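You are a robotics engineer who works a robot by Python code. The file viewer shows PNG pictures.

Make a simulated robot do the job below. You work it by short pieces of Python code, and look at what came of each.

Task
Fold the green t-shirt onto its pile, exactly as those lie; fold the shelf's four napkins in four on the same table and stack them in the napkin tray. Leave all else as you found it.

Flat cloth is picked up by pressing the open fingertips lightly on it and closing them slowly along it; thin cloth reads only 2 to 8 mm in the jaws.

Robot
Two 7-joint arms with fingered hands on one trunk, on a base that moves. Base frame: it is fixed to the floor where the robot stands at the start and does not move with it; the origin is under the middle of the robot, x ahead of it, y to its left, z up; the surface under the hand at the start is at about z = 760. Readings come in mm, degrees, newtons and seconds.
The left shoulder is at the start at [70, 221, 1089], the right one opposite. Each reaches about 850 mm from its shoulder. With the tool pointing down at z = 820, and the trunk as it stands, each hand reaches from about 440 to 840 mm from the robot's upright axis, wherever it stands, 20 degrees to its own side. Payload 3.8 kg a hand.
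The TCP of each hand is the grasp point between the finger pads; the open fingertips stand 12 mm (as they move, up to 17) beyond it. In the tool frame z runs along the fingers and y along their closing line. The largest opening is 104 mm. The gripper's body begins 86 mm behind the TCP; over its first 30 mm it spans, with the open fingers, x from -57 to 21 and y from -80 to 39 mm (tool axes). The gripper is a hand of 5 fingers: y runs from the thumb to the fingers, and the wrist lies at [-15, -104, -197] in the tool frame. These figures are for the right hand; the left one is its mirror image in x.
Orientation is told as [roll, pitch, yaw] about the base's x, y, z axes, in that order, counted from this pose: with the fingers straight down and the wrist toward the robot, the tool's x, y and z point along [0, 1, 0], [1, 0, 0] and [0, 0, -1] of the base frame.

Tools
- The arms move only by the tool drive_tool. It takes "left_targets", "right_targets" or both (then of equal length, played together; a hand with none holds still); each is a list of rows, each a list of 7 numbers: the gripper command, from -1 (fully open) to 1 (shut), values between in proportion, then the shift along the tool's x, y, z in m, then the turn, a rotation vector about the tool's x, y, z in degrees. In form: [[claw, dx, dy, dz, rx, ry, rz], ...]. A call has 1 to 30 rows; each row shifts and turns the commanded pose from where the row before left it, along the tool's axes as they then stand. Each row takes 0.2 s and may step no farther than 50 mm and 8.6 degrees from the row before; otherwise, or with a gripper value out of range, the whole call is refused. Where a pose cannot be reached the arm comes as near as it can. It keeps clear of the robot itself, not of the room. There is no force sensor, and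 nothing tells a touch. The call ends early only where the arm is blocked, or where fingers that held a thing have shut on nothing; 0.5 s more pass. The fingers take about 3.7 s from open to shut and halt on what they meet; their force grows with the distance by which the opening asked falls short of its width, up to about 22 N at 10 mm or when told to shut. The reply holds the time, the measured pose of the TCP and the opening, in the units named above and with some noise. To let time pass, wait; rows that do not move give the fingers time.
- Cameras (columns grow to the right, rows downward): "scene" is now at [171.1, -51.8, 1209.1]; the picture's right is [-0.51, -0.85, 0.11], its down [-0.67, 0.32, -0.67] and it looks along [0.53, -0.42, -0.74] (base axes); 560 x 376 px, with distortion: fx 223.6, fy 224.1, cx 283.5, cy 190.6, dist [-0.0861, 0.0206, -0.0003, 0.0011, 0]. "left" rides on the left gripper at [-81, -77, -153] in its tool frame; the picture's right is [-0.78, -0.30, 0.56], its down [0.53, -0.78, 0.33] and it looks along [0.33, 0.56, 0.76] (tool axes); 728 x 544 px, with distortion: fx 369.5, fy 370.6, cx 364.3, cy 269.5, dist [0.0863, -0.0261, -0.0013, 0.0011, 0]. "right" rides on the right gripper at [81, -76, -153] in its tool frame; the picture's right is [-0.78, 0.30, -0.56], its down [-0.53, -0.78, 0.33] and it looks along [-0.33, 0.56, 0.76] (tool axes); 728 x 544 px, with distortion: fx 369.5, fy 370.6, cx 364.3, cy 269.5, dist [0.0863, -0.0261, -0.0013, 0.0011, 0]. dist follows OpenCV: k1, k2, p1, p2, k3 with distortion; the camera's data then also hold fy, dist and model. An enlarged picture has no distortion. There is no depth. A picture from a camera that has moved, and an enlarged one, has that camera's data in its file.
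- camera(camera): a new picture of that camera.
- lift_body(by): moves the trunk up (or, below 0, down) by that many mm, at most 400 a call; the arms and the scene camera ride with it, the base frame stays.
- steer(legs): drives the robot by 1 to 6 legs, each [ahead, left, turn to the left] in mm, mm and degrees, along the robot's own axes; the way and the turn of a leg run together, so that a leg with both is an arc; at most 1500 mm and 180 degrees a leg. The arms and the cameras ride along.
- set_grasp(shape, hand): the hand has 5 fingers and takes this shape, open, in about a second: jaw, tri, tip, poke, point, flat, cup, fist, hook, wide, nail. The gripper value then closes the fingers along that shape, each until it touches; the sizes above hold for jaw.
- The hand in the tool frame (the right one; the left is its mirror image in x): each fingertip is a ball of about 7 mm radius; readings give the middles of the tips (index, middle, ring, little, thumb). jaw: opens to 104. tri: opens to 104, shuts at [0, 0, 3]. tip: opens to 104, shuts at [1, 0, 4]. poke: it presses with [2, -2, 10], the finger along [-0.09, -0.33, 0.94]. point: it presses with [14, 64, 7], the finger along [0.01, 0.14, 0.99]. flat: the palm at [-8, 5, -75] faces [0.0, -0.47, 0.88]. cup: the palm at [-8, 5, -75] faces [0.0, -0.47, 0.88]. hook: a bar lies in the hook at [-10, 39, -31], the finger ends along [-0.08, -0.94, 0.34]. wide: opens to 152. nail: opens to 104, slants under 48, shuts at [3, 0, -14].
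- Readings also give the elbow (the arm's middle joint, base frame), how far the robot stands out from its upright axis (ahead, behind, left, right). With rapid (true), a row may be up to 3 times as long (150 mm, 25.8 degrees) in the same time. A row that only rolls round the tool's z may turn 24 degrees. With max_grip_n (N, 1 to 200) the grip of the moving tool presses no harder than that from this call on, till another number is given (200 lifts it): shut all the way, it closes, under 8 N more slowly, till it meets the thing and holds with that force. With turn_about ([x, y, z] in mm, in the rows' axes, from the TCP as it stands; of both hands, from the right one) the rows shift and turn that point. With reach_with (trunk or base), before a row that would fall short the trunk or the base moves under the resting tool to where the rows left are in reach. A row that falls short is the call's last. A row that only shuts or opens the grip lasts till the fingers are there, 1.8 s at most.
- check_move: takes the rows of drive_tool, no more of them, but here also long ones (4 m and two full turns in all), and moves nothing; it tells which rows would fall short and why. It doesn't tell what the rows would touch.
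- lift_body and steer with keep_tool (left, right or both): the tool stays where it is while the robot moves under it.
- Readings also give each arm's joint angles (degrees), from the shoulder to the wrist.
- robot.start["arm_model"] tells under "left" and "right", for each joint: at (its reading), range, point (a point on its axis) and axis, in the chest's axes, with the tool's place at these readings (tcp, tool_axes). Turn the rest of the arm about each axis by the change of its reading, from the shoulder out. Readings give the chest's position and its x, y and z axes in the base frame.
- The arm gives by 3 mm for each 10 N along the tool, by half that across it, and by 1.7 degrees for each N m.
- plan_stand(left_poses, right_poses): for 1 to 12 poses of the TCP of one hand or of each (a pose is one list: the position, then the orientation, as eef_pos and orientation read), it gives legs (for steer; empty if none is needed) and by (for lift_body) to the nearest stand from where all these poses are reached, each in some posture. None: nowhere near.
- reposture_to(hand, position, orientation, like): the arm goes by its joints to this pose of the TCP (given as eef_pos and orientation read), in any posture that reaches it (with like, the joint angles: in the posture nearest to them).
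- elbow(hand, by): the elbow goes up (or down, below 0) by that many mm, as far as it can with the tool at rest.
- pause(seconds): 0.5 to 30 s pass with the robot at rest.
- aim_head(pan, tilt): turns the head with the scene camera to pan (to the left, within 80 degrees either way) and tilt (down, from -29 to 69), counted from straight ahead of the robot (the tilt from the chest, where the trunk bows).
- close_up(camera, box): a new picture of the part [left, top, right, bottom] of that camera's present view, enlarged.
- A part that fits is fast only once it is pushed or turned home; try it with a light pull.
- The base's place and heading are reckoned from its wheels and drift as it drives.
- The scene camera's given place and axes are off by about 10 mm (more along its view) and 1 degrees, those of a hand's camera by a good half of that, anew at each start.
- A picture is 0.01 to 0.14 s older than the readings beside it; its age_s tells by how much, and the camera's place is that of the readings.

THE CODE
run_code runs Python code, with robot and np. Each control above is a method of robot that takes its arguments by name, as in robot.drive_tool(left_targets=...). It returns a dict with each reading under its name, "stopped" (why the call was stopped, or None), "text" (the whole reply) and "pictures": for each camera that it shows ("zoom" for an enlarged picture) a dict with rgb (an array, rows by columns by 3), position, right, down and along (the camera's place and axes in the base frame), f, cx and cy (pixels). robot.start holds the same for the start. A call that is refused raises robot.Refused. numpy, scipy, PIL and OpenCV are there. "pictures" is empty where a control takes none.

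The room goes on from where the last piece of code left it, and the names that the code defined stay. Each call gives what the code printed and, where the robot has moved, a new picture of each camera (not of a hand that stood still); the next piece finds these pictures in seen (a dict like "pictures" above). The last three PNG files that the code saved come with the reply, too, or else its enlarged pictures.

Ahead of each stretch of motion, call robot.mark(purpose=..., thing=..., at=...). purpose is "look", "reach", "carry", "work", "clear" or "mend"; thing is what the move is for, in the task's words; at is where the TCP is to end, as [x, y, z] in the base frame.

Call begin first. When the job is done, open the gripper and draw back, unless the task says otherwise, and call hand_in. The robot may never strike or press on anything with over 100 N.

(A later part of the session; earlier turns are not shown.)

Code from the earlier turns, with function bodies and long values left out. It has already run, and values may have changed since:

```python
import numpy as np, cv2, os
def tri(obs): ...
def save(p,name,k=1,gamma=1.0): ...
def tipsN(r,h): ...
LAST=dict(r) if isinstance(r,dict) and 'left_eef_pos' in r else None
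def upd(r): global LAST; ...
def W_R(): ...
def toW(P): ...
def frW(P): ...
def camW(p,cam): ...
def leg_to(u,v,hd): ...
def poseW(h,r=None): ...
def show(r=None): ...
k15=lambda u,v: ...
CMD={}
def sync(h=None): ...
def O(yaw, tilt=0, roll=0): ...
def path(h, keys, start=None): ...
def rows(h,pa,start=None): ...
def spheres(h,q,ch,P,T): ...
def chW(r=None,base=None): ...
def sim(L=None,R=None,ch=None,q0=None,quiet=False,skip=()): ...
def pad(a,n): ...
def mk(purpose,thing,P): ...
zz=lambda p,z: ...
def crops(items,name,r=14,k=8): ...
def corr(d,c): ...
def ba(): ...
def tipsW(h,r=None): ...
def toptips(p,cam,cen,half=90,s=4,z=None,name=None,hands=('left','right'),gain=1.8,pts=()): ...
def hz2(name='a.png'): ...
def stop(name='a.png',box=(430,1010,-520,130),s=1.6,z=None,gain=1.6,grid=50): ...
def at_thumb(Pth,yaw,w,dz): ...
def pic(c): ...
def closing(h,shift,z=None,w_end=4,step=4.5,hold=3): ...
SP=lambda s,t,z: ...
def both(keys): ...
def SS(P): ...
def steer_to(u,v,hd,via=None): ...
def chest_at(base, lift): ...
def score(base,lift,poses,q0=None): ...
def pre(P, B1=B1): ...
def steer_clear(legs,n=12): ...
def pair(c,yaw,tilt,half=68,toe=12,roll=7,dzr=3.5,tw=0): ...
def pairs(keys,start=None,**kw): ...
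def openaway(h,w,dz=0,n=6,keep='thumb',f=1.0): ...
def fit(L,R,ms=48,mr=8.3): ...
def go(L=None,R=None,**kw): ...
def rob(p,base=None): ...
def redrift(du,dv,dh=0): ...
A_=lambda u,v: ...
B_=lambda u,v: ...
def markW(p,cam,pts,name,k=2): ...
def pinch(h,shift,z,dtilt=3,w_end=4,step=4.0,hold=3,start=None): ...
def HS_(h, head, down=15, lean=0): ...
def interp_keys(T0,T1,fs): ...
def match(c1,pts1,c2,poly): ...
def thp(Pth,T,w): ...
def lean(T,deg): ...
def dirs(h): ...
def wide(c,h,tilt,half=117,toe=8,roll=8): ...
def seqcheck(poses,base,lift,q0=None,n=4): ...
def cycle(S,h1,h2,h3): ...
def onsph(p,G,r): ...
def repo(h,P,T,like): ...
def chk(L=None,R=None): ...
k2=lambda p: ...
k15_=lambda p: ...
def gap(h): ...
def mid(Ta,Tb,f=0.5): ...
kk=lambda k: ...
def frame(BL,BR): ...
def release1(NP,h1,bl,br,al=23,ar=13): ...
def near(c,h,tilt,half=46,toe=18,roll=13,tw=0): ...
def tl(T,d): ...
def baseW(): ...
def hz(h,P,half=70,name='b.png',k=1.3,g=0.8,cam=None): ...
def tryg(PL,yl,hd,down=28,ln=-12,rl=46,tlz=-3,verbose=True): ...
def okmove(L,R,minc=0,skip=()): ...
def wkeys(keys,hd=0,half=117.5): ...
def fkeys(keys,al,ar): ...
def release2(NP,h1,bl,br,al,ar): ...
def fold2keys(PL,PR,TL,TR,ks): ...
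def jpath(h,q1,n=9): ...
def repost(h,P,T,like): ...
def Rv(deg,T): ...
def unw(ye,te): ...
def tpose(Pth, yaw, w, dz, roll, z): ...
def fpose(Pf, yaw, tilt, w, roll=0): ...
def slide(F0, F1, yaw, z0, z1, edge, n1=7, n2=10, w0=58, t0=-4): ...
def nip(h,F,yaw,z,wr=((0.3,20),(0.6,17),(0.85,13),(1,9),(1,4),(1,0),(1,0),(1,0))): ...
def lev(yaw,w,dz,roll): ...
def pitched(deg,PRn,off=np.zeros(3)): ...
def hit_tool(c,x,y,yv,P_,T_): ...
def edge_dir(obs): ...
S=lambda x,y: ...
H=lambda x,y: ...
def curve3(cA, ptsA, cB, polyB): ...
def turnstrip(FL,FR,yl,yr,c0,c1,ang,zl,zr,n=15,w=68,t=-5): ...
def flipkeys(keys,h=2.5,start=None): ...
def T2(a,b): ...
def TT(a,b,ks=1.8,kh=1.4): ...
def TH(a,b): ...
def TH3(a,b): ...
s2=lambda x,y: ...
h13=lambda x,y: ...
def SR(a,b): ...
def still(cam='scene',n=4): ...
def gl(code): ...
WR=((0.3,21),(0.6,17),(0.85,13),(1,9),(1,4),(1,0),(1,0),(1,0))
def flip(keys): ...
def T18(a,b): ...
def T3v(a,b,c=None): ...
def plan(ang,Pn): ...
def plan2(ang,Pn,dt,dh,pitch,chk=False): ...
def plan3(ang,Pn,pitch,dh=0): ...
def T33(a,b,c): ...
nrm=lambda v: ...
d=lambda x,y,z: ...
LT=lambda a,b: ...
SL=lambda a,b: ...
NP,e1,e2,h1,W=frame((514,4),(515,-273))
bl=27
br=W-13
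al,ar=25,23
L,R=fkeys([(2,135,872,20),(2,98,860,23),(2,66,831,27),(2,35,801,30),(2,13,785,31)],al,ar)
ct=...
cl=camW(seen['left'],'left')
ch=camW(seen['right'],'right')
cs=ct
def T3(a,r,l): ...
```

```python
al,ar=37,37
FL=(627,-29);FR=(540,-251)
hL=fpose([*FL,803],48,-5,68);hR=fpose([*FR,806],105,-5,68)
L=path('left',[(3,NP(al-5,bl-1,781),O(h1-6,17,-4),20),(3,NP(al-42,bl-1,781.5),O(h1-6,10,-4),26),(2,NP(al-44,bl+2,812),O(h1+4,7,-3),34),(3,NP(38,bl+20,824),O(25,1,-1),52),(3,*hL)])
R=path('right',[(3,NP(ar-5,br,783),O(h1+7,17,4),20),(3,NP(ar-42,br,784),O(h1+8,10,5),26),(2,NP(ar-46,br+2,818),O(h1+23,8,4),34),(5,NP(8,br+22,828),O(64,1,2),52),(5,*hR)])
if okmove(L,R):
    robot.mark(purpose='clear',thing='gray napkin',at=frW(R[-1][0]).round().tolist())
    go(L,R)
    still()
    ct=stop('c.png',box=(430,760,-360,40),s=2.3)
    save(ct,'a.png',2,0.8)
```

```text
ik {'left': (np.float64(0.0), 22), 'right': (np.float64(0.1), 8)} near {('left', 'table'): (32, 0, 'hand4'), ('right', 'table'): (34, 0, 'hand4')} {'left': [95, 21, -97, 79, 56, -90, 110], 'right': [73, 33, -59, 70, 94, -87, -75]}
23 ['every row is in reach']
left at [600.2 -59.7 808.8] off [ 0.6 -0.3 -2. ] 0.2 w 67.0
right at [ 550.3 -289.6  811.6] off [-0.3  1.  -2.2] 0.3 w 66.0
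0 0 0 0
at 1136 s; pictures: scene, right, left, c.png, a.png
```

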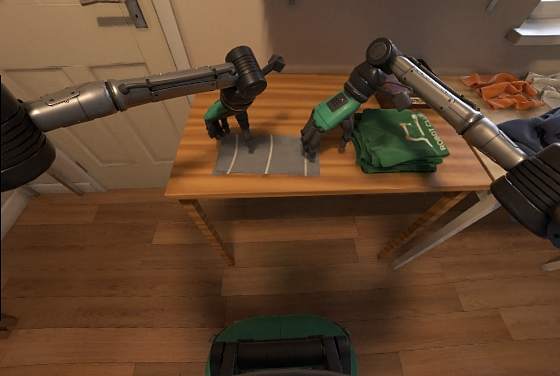

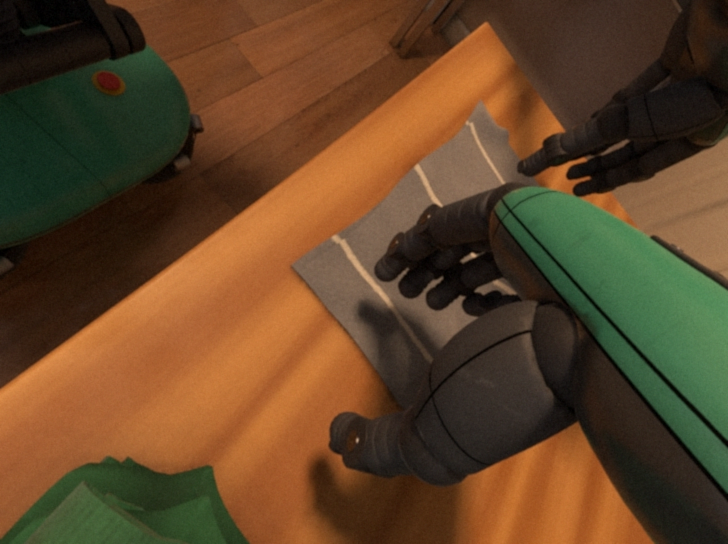

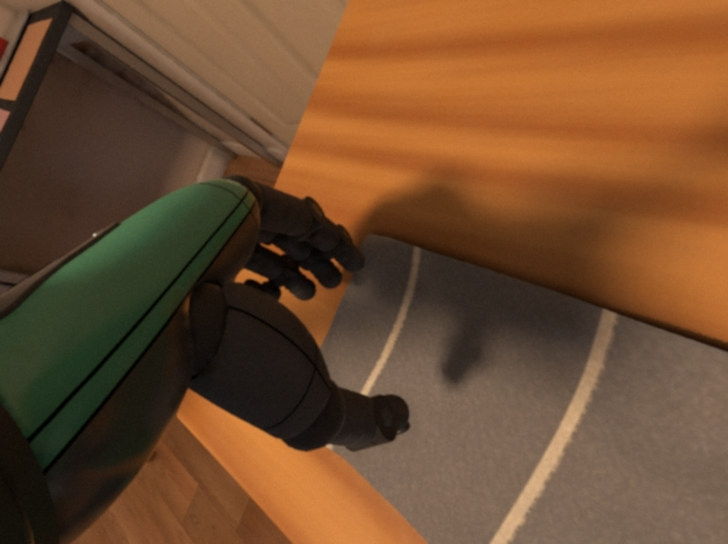

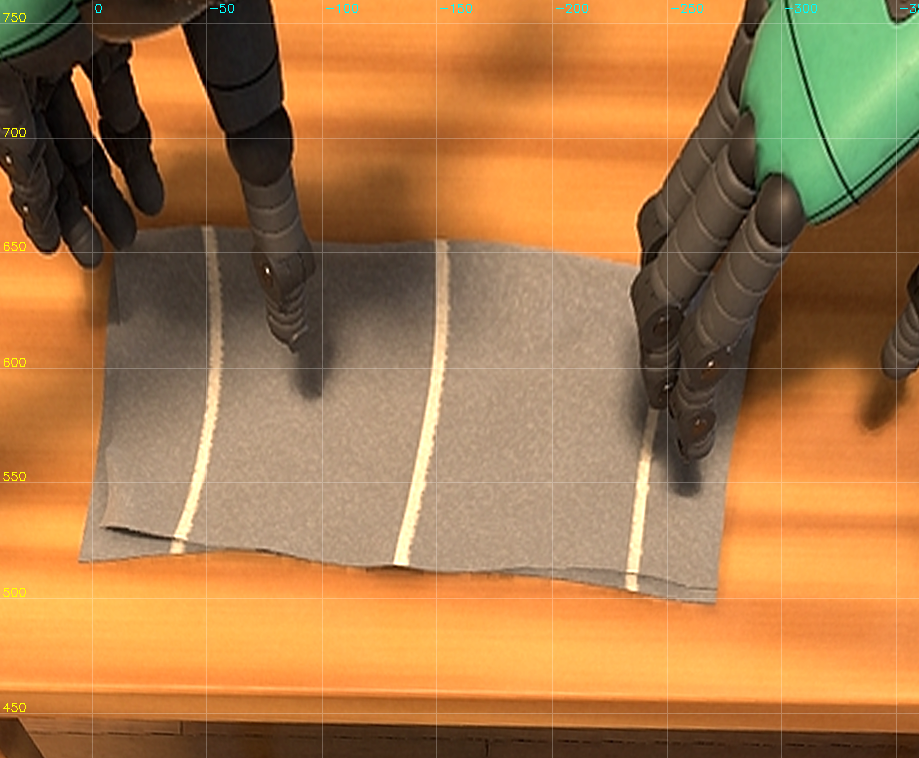

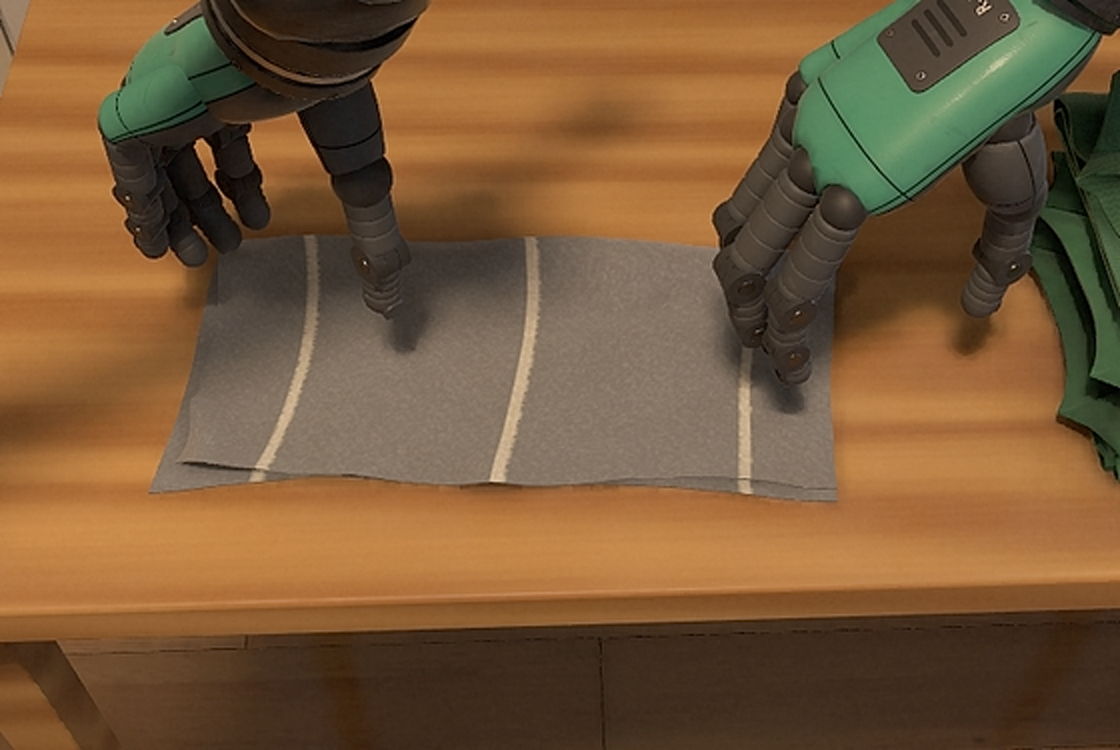

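```python
CMD['left'][0]=CMD['left'][0]+[0.5,-0.5,-1.8];CMD['right'][0]=CMD['right'][0]+[-0.3,1.0,-2.1]
FL=(629,-32);FR=(526,-251);c0=np.array([575.,-141])
L=path('left',[(2,*fpose([*FL,778],48,-5,68)),(2,*fpose([*FL,764.6],48,-5,68))])
R=path('right',[(2,*fpose([*FR,780],105,-5,68)),(2,*fpose([*FR,766.4],105,-5,68))])
Lt,Rt=turnstrip(FL,FR,48,105,c0,(598,-100),-85,764.6,766.4)
for i,r_ in enumerate(Rt): r_[0]=r_[0]+[0,0,2.2*(i+1)/len(Rt)]
if okmove(L+Lt,R+Rt):
    robot.mark(purpose='reach',thing='gray napkin',at=frW(R[-1][0]).round().tolist())
    go(L,R)
    print(tipsW('left').round(1),tipsW('right').round(1),LAST['left_fingertips'],LAST['right_fingertips'])
    ct=stop('c.png',box=(430,760,-360,40),s=2.3)
    save(ct,'a.png',2,0.8)
```

```text
ik {'left': (np.float64(0.3), 4), 'right': (np.float64(0.1), 1)} near {('right', 'pile'): (26, 2, 'hand4')} {'left': [88, 13, -91, 48, 84, -47, -1], 'right': [56, 16, -68, 106, 23, -86, 52]}
19 ['every row is in reach']
left at [601.6 -62.8 774.5] off [ 0.  -0.4  2.1] 0.2 w 67.0
right at [ 536.  -290.1  776.7] off [-0.6  0.5  2.5] 0.4 w 65.6
[[632.6 -36.6 767.3]
 [619.9 -25.  766.7]
 [608.  -13.6 770.1]
 [599.5  -2.  783.5]
 [573.7 -93.8 775.3]] [[ 519.9 -252.8  769.4]
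 [ 535.9 -247.8  770.2]
 [ 552.7 -242.3  773.2]
 [ 566.3 -237.5  784.9]
 [ 547.  -329.6  776.8]] [[-5.6, 40.7, 3.7], [11.6, 40.9, 4.3], [28.1, 41.2, 0.9], [42.2, 42.9, -12.6], [0.1, -41.6, 2.8]] [[6.1, 40.6, 4.0], [-10.6, 41.3, 3.1], [-28.2, 42.1, 0.1], [-42.6, 42.4, -11.7], [-0.6, -40.9, 3.3]]
at 1137 s; pictures: scene, right, left, c.png, a.png
```

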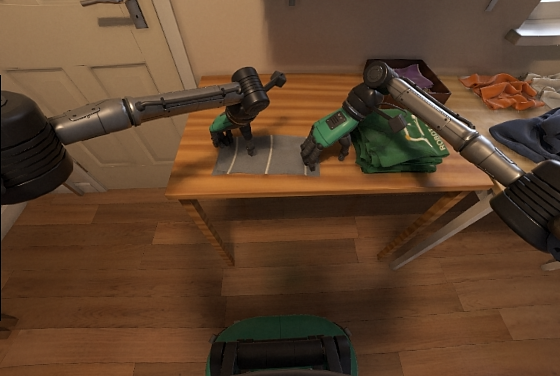

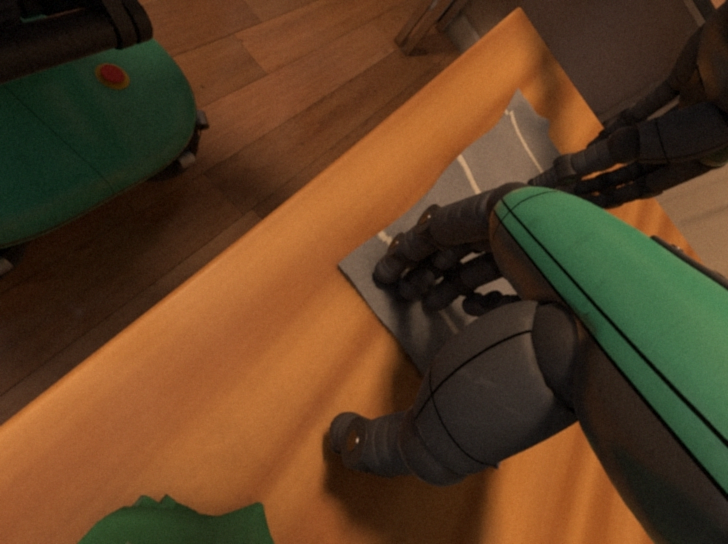

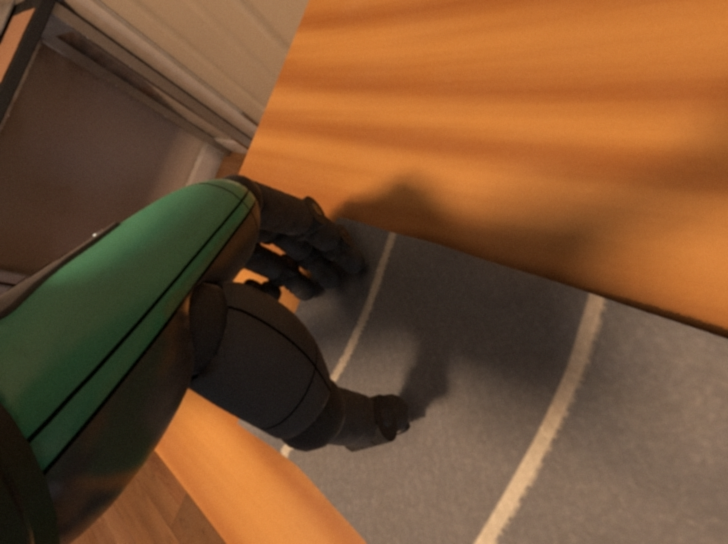

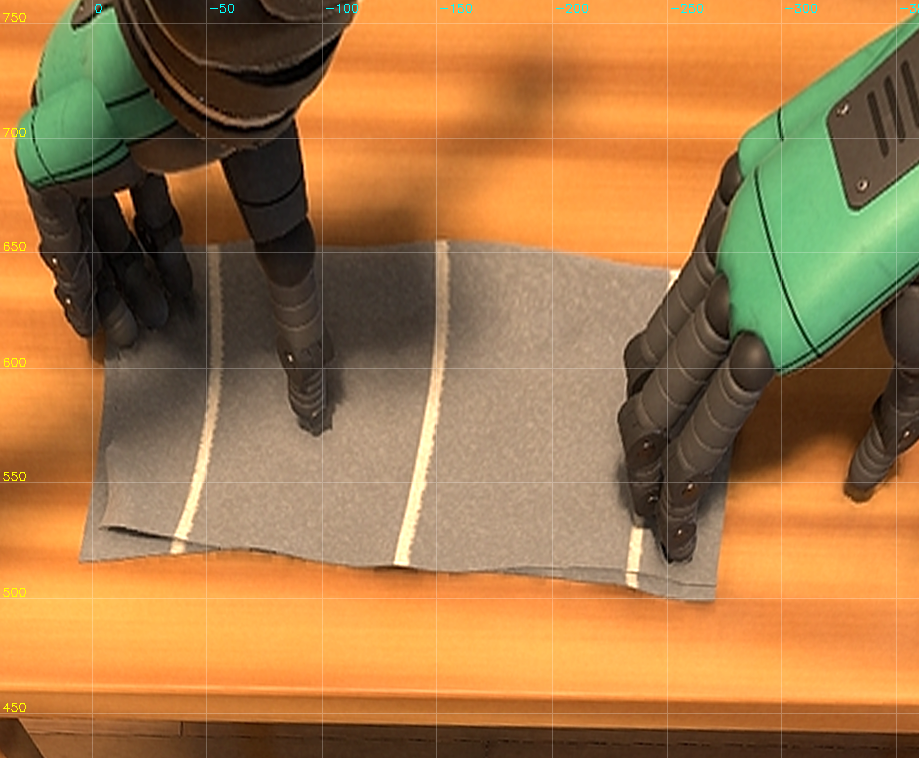

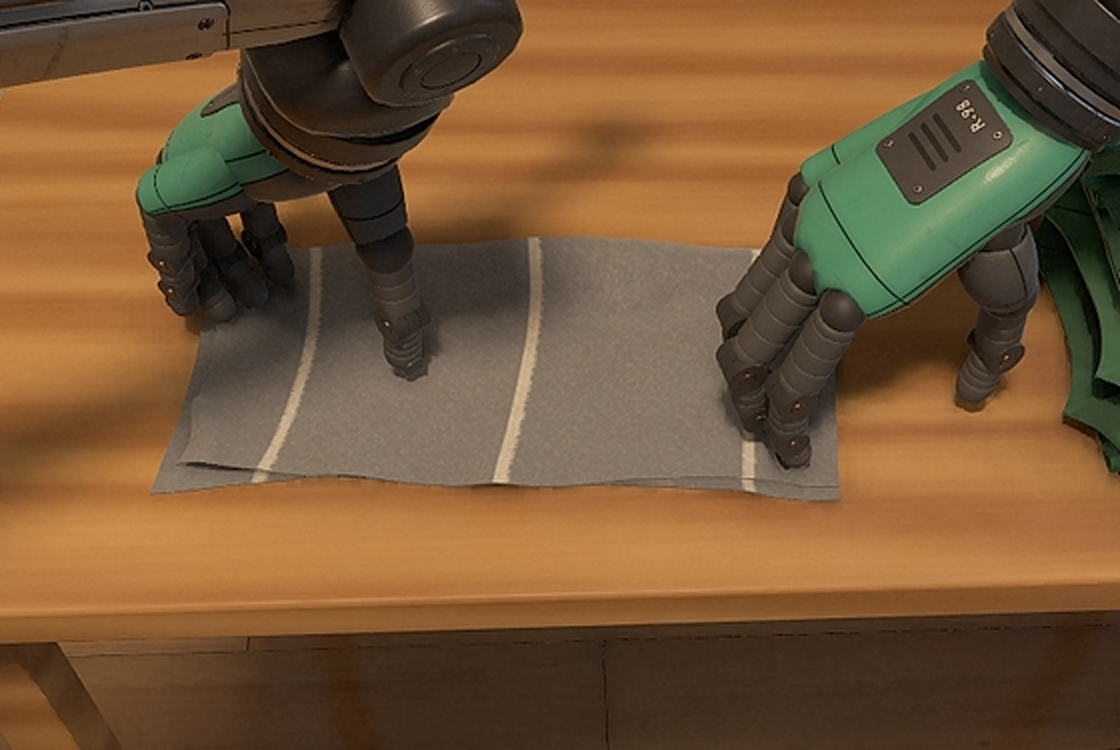

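```python
robot.mark(purpose='work',thing='gray napkin',at=frW(Rt[-1][0]).round().tolist())
go(Lt,Rt)
print(tipsW('left').round(1),tipsW('right').round(1),LAST['left_joint angles'],LAST['right_joint angles'])
ct=stop('c.png',box=(400,780,-300,100),s=2.2)
save(ct,'a.png',2,0.8)
```

```text
left at [ 678.8 -120.2  774.2] off [ 0.3 -0.6  1.8] 0.3 w 67.6
right at [445.5 -74.6 779.7] off [-0.2  0.2  3.3] 0.4 w 66.2
[[ 707.6 -149.   767.2]
 [ 718.1 -135.4  766.6]
 [ 728.5 -122.5  770. ]
 [ 739.2 -113.   783.3]
 [ 645.6  -95.   774.8]] [[481.1 -55.  772.5]
 [488.3 -70.1 771.8]
 [494.6 -86.6 776.2]
 [500.7 -99.7 787.9]
 [407.2 -89.2 779.7]] [87.0, 13.5, -88.6, 48.2, 82.1, -47.6, -1.7] [56.3, 15.8, -68.5, 105.9, 23.6, -86.0, 52.7]
at 1141 s; pictures: scene, right, left, c.png, a.png
```

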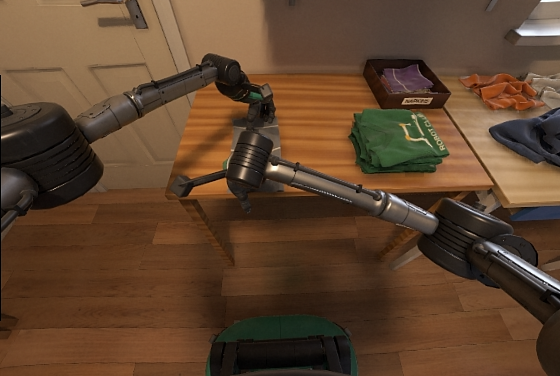

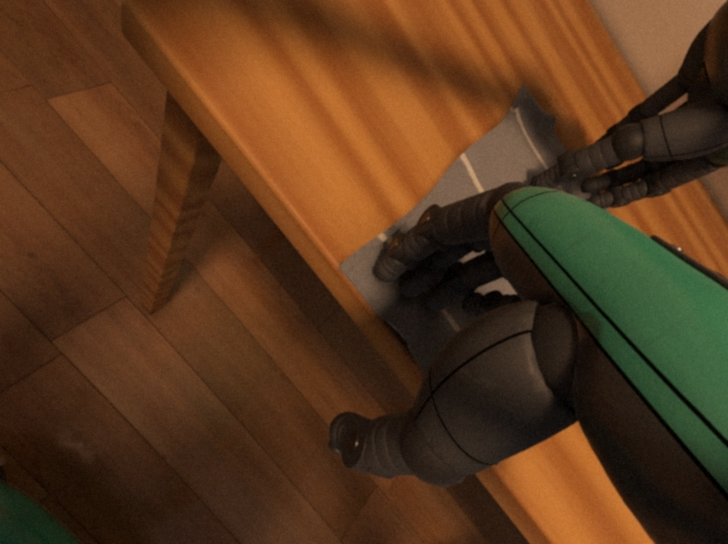

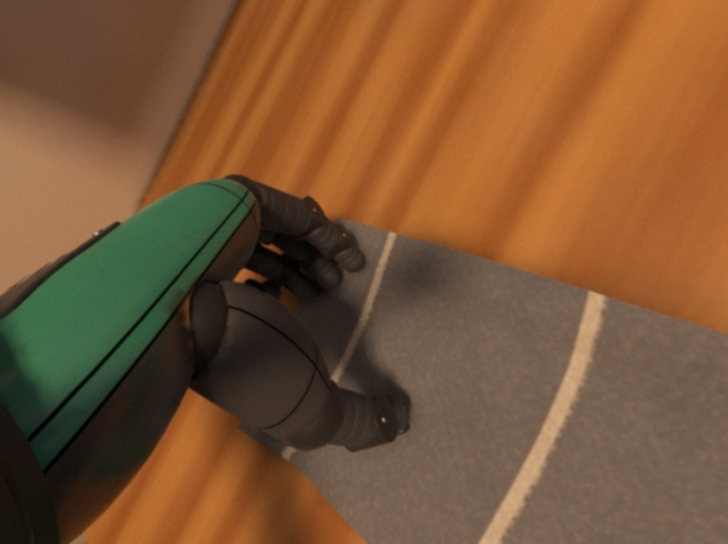

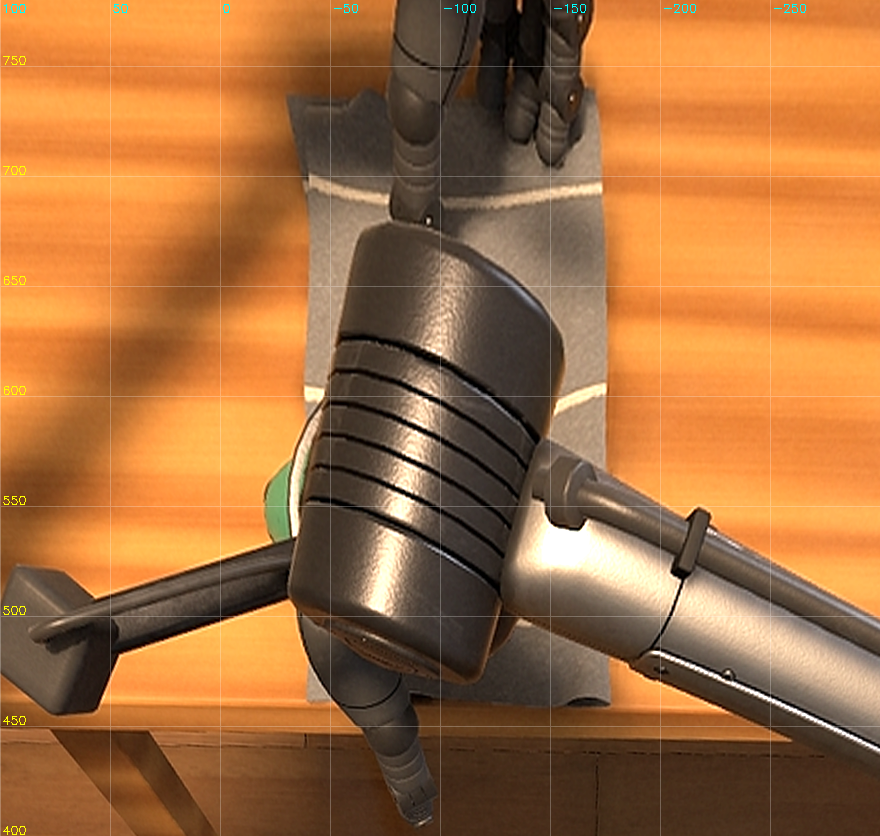

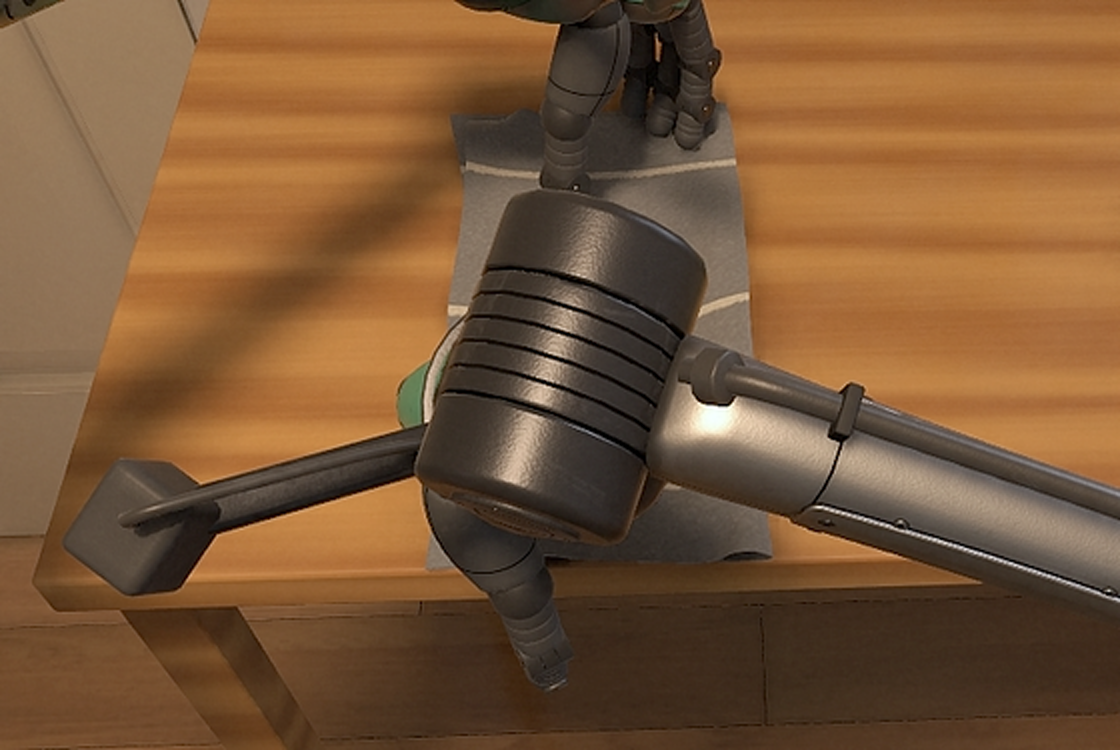

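```python
PfL=np.array([490.,-62]);PfR=np.array([490.,-156])
hL=fpose([*PfL,786],-27,27,54);hR=fpose([*PfR,788],27,27,54)
L=path('left',[(2,CMD['left'][0]+[-3,2,28],None,66),(3,[620,-72,835],O(-33,5),60),(3,[520,-34,832],O(-29,18),56),(3,*hL)])
R=path('right',[(2,CMD['right'][0]+[0,-5,24],O(21,-1),66),(3,[448,-140,810],O(24,14),58),(3,hR[0]+[0,-2,8],hR[1],54),(3,*hR)])
if okmove(L,R):
    robot.mark(purpose='reach',thing='gray napkin',at=frW(R[-1][0]).round().tolist())
    go(L,R)
    print(tipsW('left').round(1),tipsW('right').round(1),LAST['left_joint angles'],LAST['right_joint angles'])
    ct=stop('c.png',box=(400,780,-300,100),s=2.2)
    save(ct,'a.png',2,0.8)
```

```text
ik {'left': (np.float64(0.2), 1), 'right': (np.float64(0.2), 1)} near {} {'left': [58, 66, -87, 128, -15, -39, 84], 'right': [40, 47, -67, 125, -9, -48, 63]}
11 ['every row is in reach']
left at [460.7 -47.4 775.2] off [-0.2 -0.2  1.1] 0.1 w 54.0
right at [ 460.7 -170.6  776. ] off [-0.2  0.2 -0.1] 0.4 w 54.0
[[486.5 -66.8 787.4]
 [494.3 -52.  786.6]
 [501.3 -37.1 790.5]
 [505.  -20.9 803. ]
 [433.5 -34.5 757.1]] [[ 486.8 -151.2  788. ]
 [ 494.1 -165.2  787.7]
 [ 501.  -181.5  791.3]
 [ 504.4 -196.3  803.4]
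 [ 433.6 -184.3  758.1]] [56.9, 66.2, -85.7, 128.7, -14.9, -39.2, 83.3] [39.2, 46.7, -66.9, 124.8, -8.8, -48.4, 62.3]
at 1144 s; pictures: scene, right, left, c.png, a.png
```

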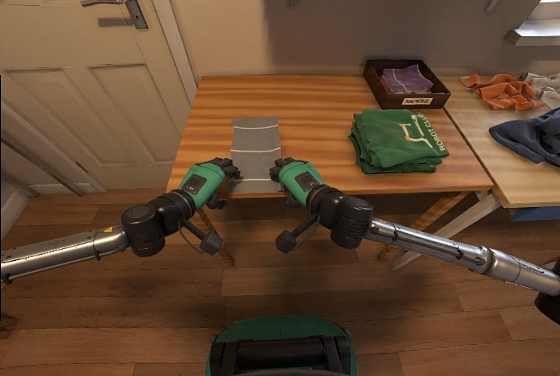

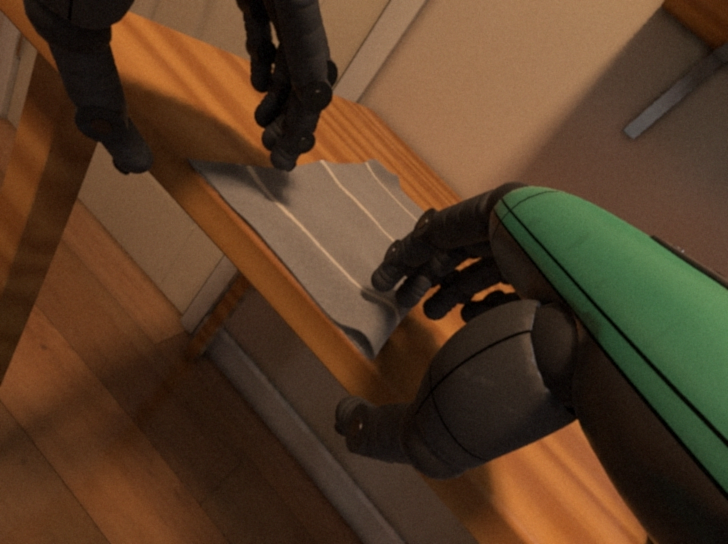

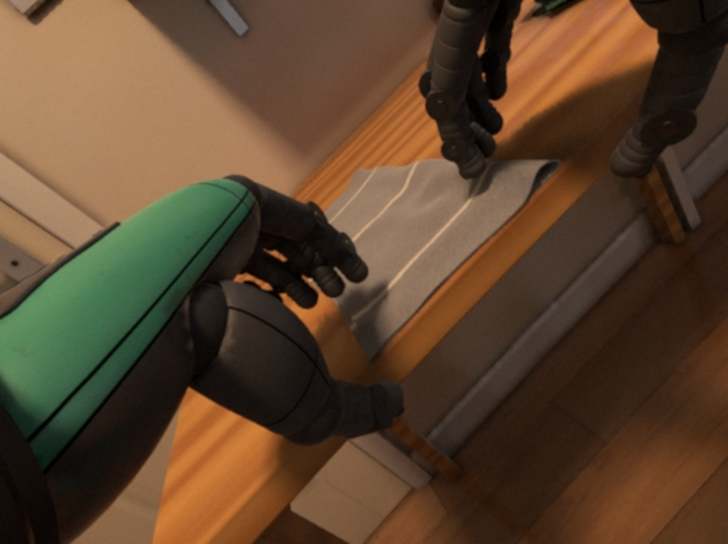

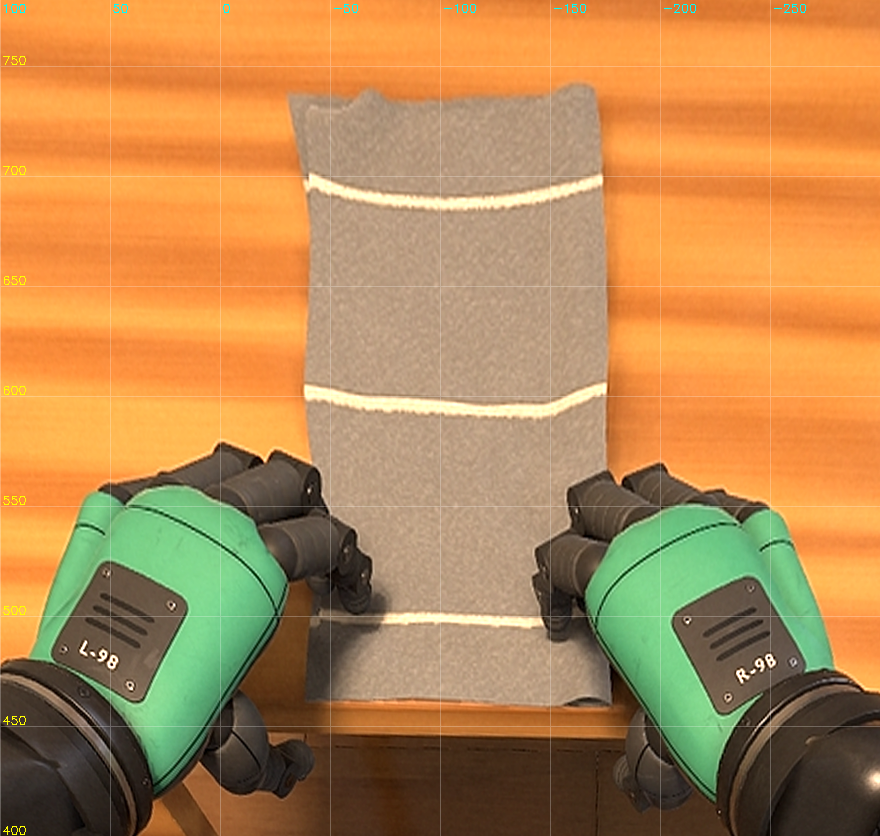

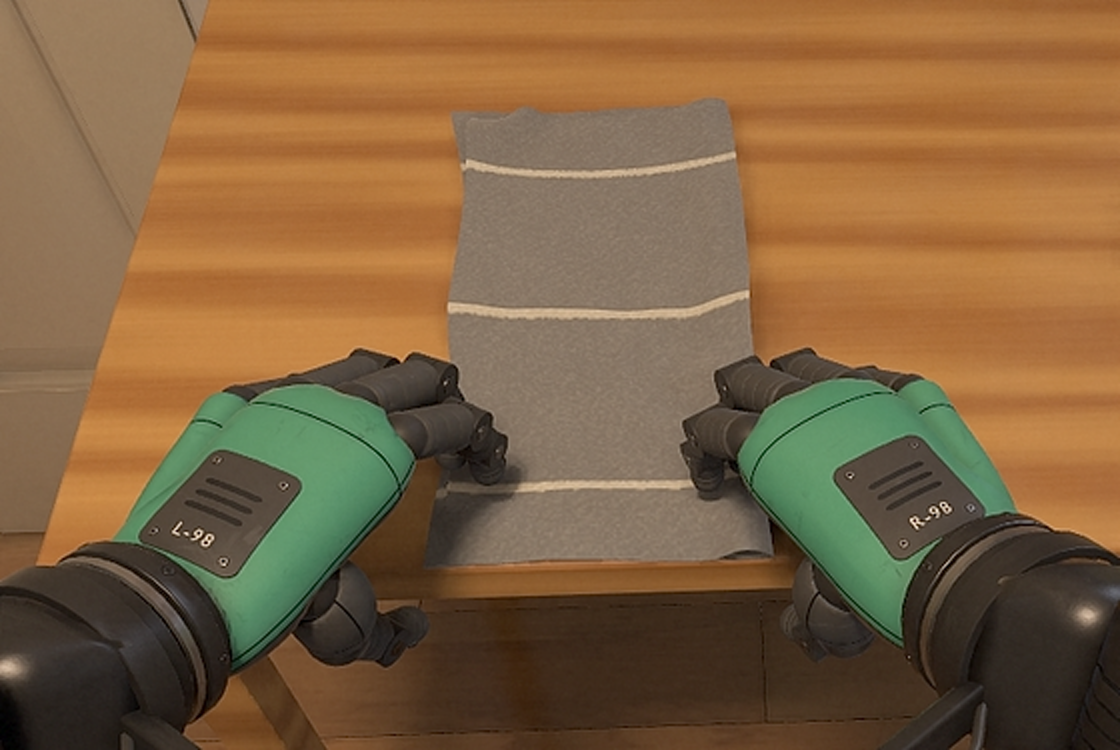

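```python
print(WR)
edge=461
L=path('left',[(3,*fpose([*PfL,763.3],-27,27,54)),(4,*fpose([edge+6,PfL[1]+1,762],-25,37,24))])
R=path('right',[(3,*fpose([*PfR,768],27,27,54)),(4,*fpose([edge+6,PfR[1]-1,767],25,37,24))])
for Ls in (L,R): print([(p[0]+p[1]@np.array([0,-(p[2]+15)/2,3])).round().tolist() for p in Ls])
Ln=nip('left',(edge+6,PfL[1]+1),-25,762,WR);Rn=nip('right',(edge+6,PfR[1]-1),25,767,WR)
print([(p[0]+p[1]@np.array([0,-(p[2]+15)/2,3])).round().tolist() for p in Ln])
if okmove(L+Ln,R+Rn,minc=-30):
    robot.mark(purpose='reach',thing='gray napkin',at=frW(Rn[-1][0]).round().tolist())
    go(L,R)
    print(tipsW('left').round(1),tipsW('right').round(1))
    ct=stop('c.png',box=(400,780,-300,100),s=2.2)
    cl=hz('left',poseW('left')[0],half=150,name='a.png',k=1.3,g=0.65)
    ch=hz('right',poseW('right')[0],half=150,name='b.png',k=1.3,g=0.65)
```

```text
((0.3, 21), (0.6, 17), (0.85, 13), (1, 9), (1, 4), (1, 0), (1, 0), (1, 0))
[[435.0, -34.0, 745.0], [435.0, -34.0, 736.0], [435.0, -34.0, 733.0], [437.0, -36.0, 734.0], [439.0, -40.0, 735.0], [439.0, -43.0, 737.0], [438.0, -48.0, 739.0]]
[[435.0, -184.0, 748.0], [435.0, -184.0, 741.0], [435.0, -184.0, 738.0], [437.0, -182.0, 738.0], [439.0, -178.0, 740.0], [439.0, -175.0, 742.0], [438.0, -170.0, 744.0]]
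[[439.0, -48.0, 740.0], [439.0, -49.0, 742.0], [441.0, -51.0, 744.0], [442.0, -52.0, 747.0], [445.0, -53.0, 751.0], [448.0, -54.0, 754.0], [448.0, -54.0, 754.0], [448.0, -54.0, 754.0]]
ik {'left': (np.float64(0.2), 10), 'right': (np.float64(0.2), 1)} near {('left', 'table'): (29, 2, 'hand4'), ('right', 'table'): (31, 2, 'hand4')} {'left': [39, 62, -82, 122, -64, -45, 115], 'right': [20, 43, -61, 119, -57, -38, 89]}
15 ['every row is in reach']
left at [450.8 -53.2 756.2] off [0.2 0.1 2.6] 0.3 w 27.6
right at [ 450.6 -164.6  760.6] off [-0.   0.1  2. ] 0.3 w 33.2
[[465.7 -67.1 765.4]
 [474.  -50.7 766.4]
 [476.9 -34.6 767.4]
 [478.2 -18.3 779. ]
 [437.3 -47.1 741. ]] [[ 467.9 -150.   771. ]
 [ 478.6 -163.1  774.9]
 [ 477.1 -183.6  773.5]
 [ 477.9 -199.1  783.8]
 [ 436.5 -171.1  745.2]]
at 1146 s; pictures: scene, right, left, c.png, a.png, b.png
```

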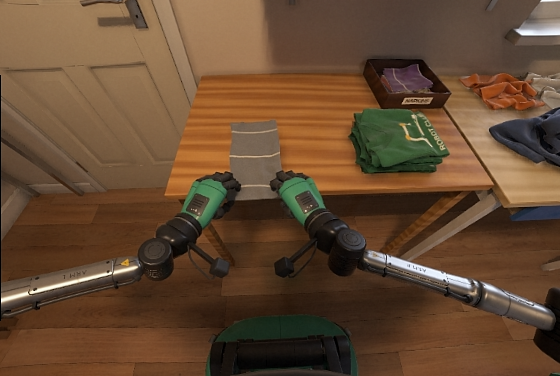

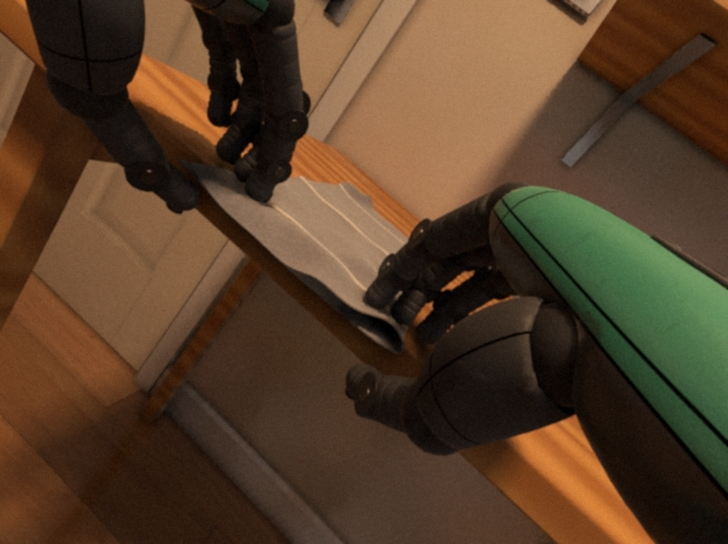

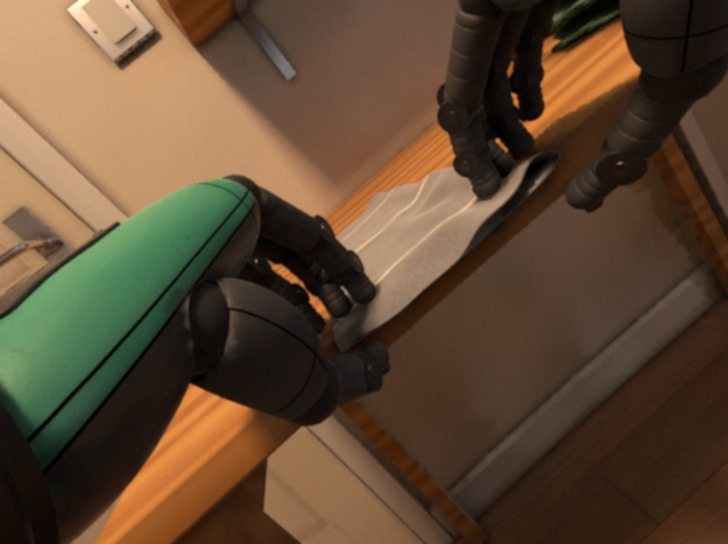

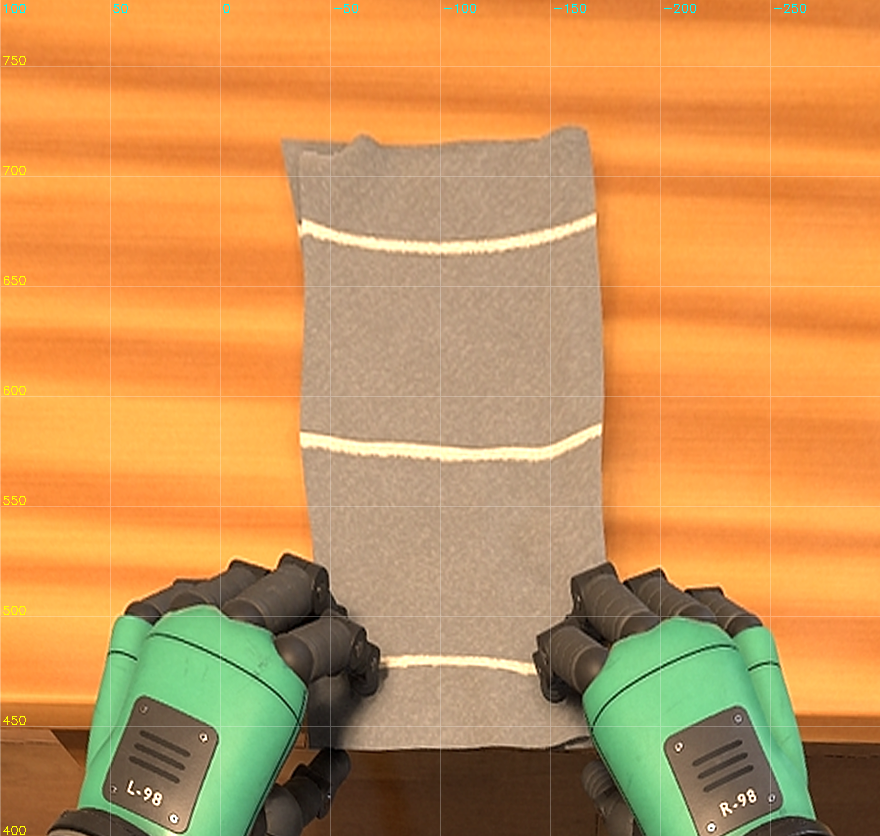

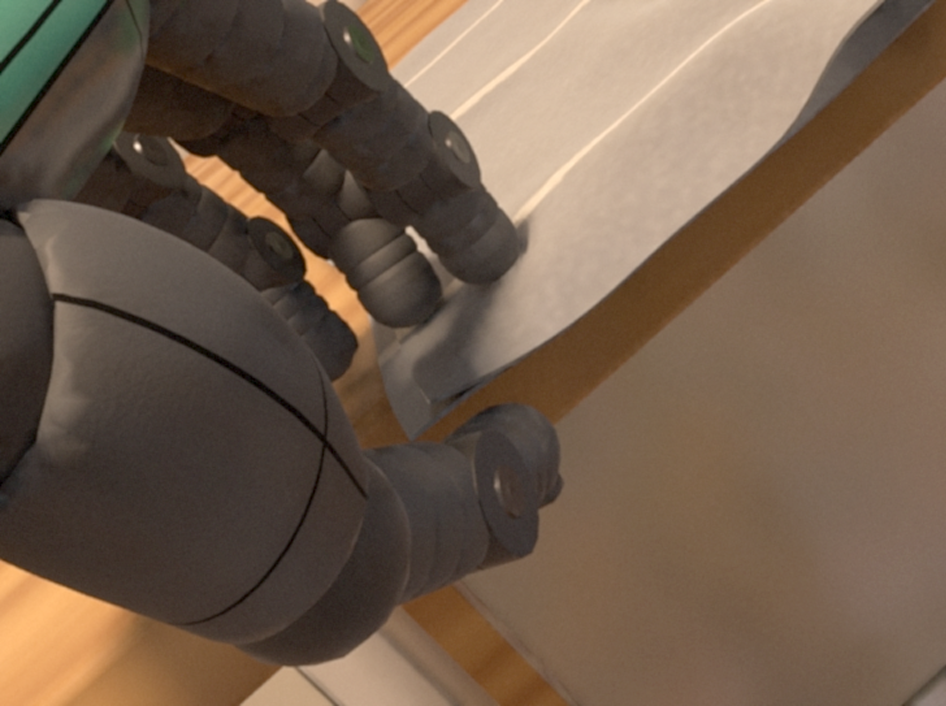

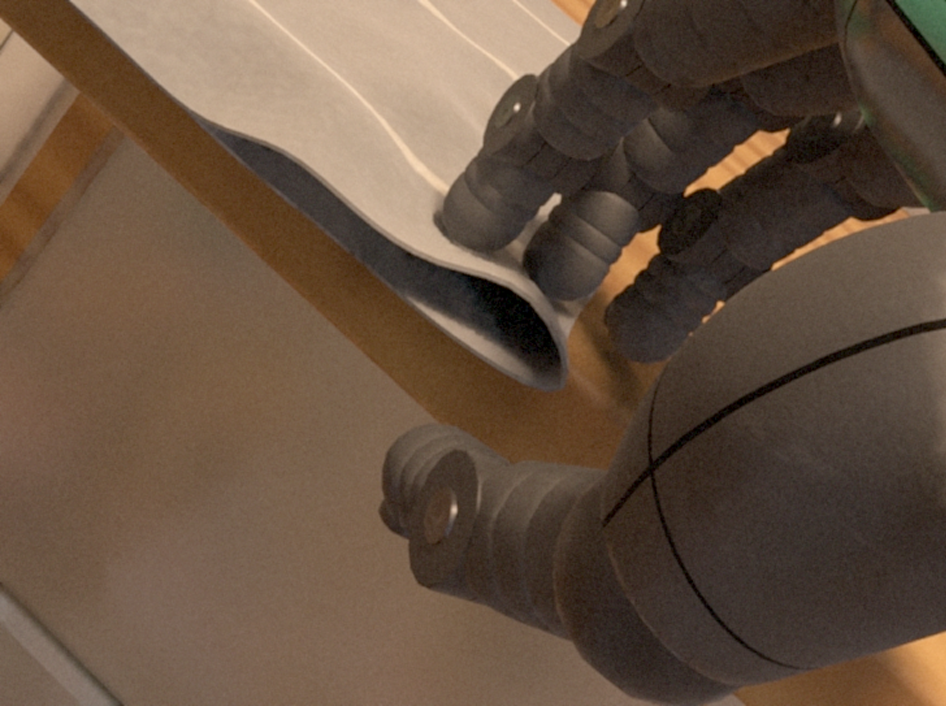

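```python
go(Ln,Rn)
print(gap('left'),gap('right'),tipsW('left').round(1),tipsW('right').round(1))
ct=stop('c.png',box=(400,780,-300,100),s=2.2)
cl=hz('left',poseW('left')[0],half=150,name='a.png',k=1.3,g=0.65)
ch=hz('right',poseW('right')[0],half=150,name='b.png',k=1.3,g=0.65)
```

```text
left at [449.9 -55.7 762.4] off [-0.6 -0.2  1.4] 0.3 w 8.0
right at [ 449.5 -161.2  769.8] off [-1.1  1.2  3.8] 0.4 w 0.0
[15.4 16.8] [15.1 20.2] [[456.7 -66.5 767.6]
 [462.  -49.2 767. ]
 [465.5 -31.5 766.8]
 [465.  -16.  776.3]
 [447.6 -55.7 761.3]] [[ 454.3 -151.5  771.6]
 [ 464.1 -166.7  773.1]
 [ 463.5 -184.8  770.5]
 [ 461.  -202.5  780. ]
 [ 448.8 -161.   761.2]]
at 1148 s; pictures: scene, right, left, c.png, a.png, b.png
```

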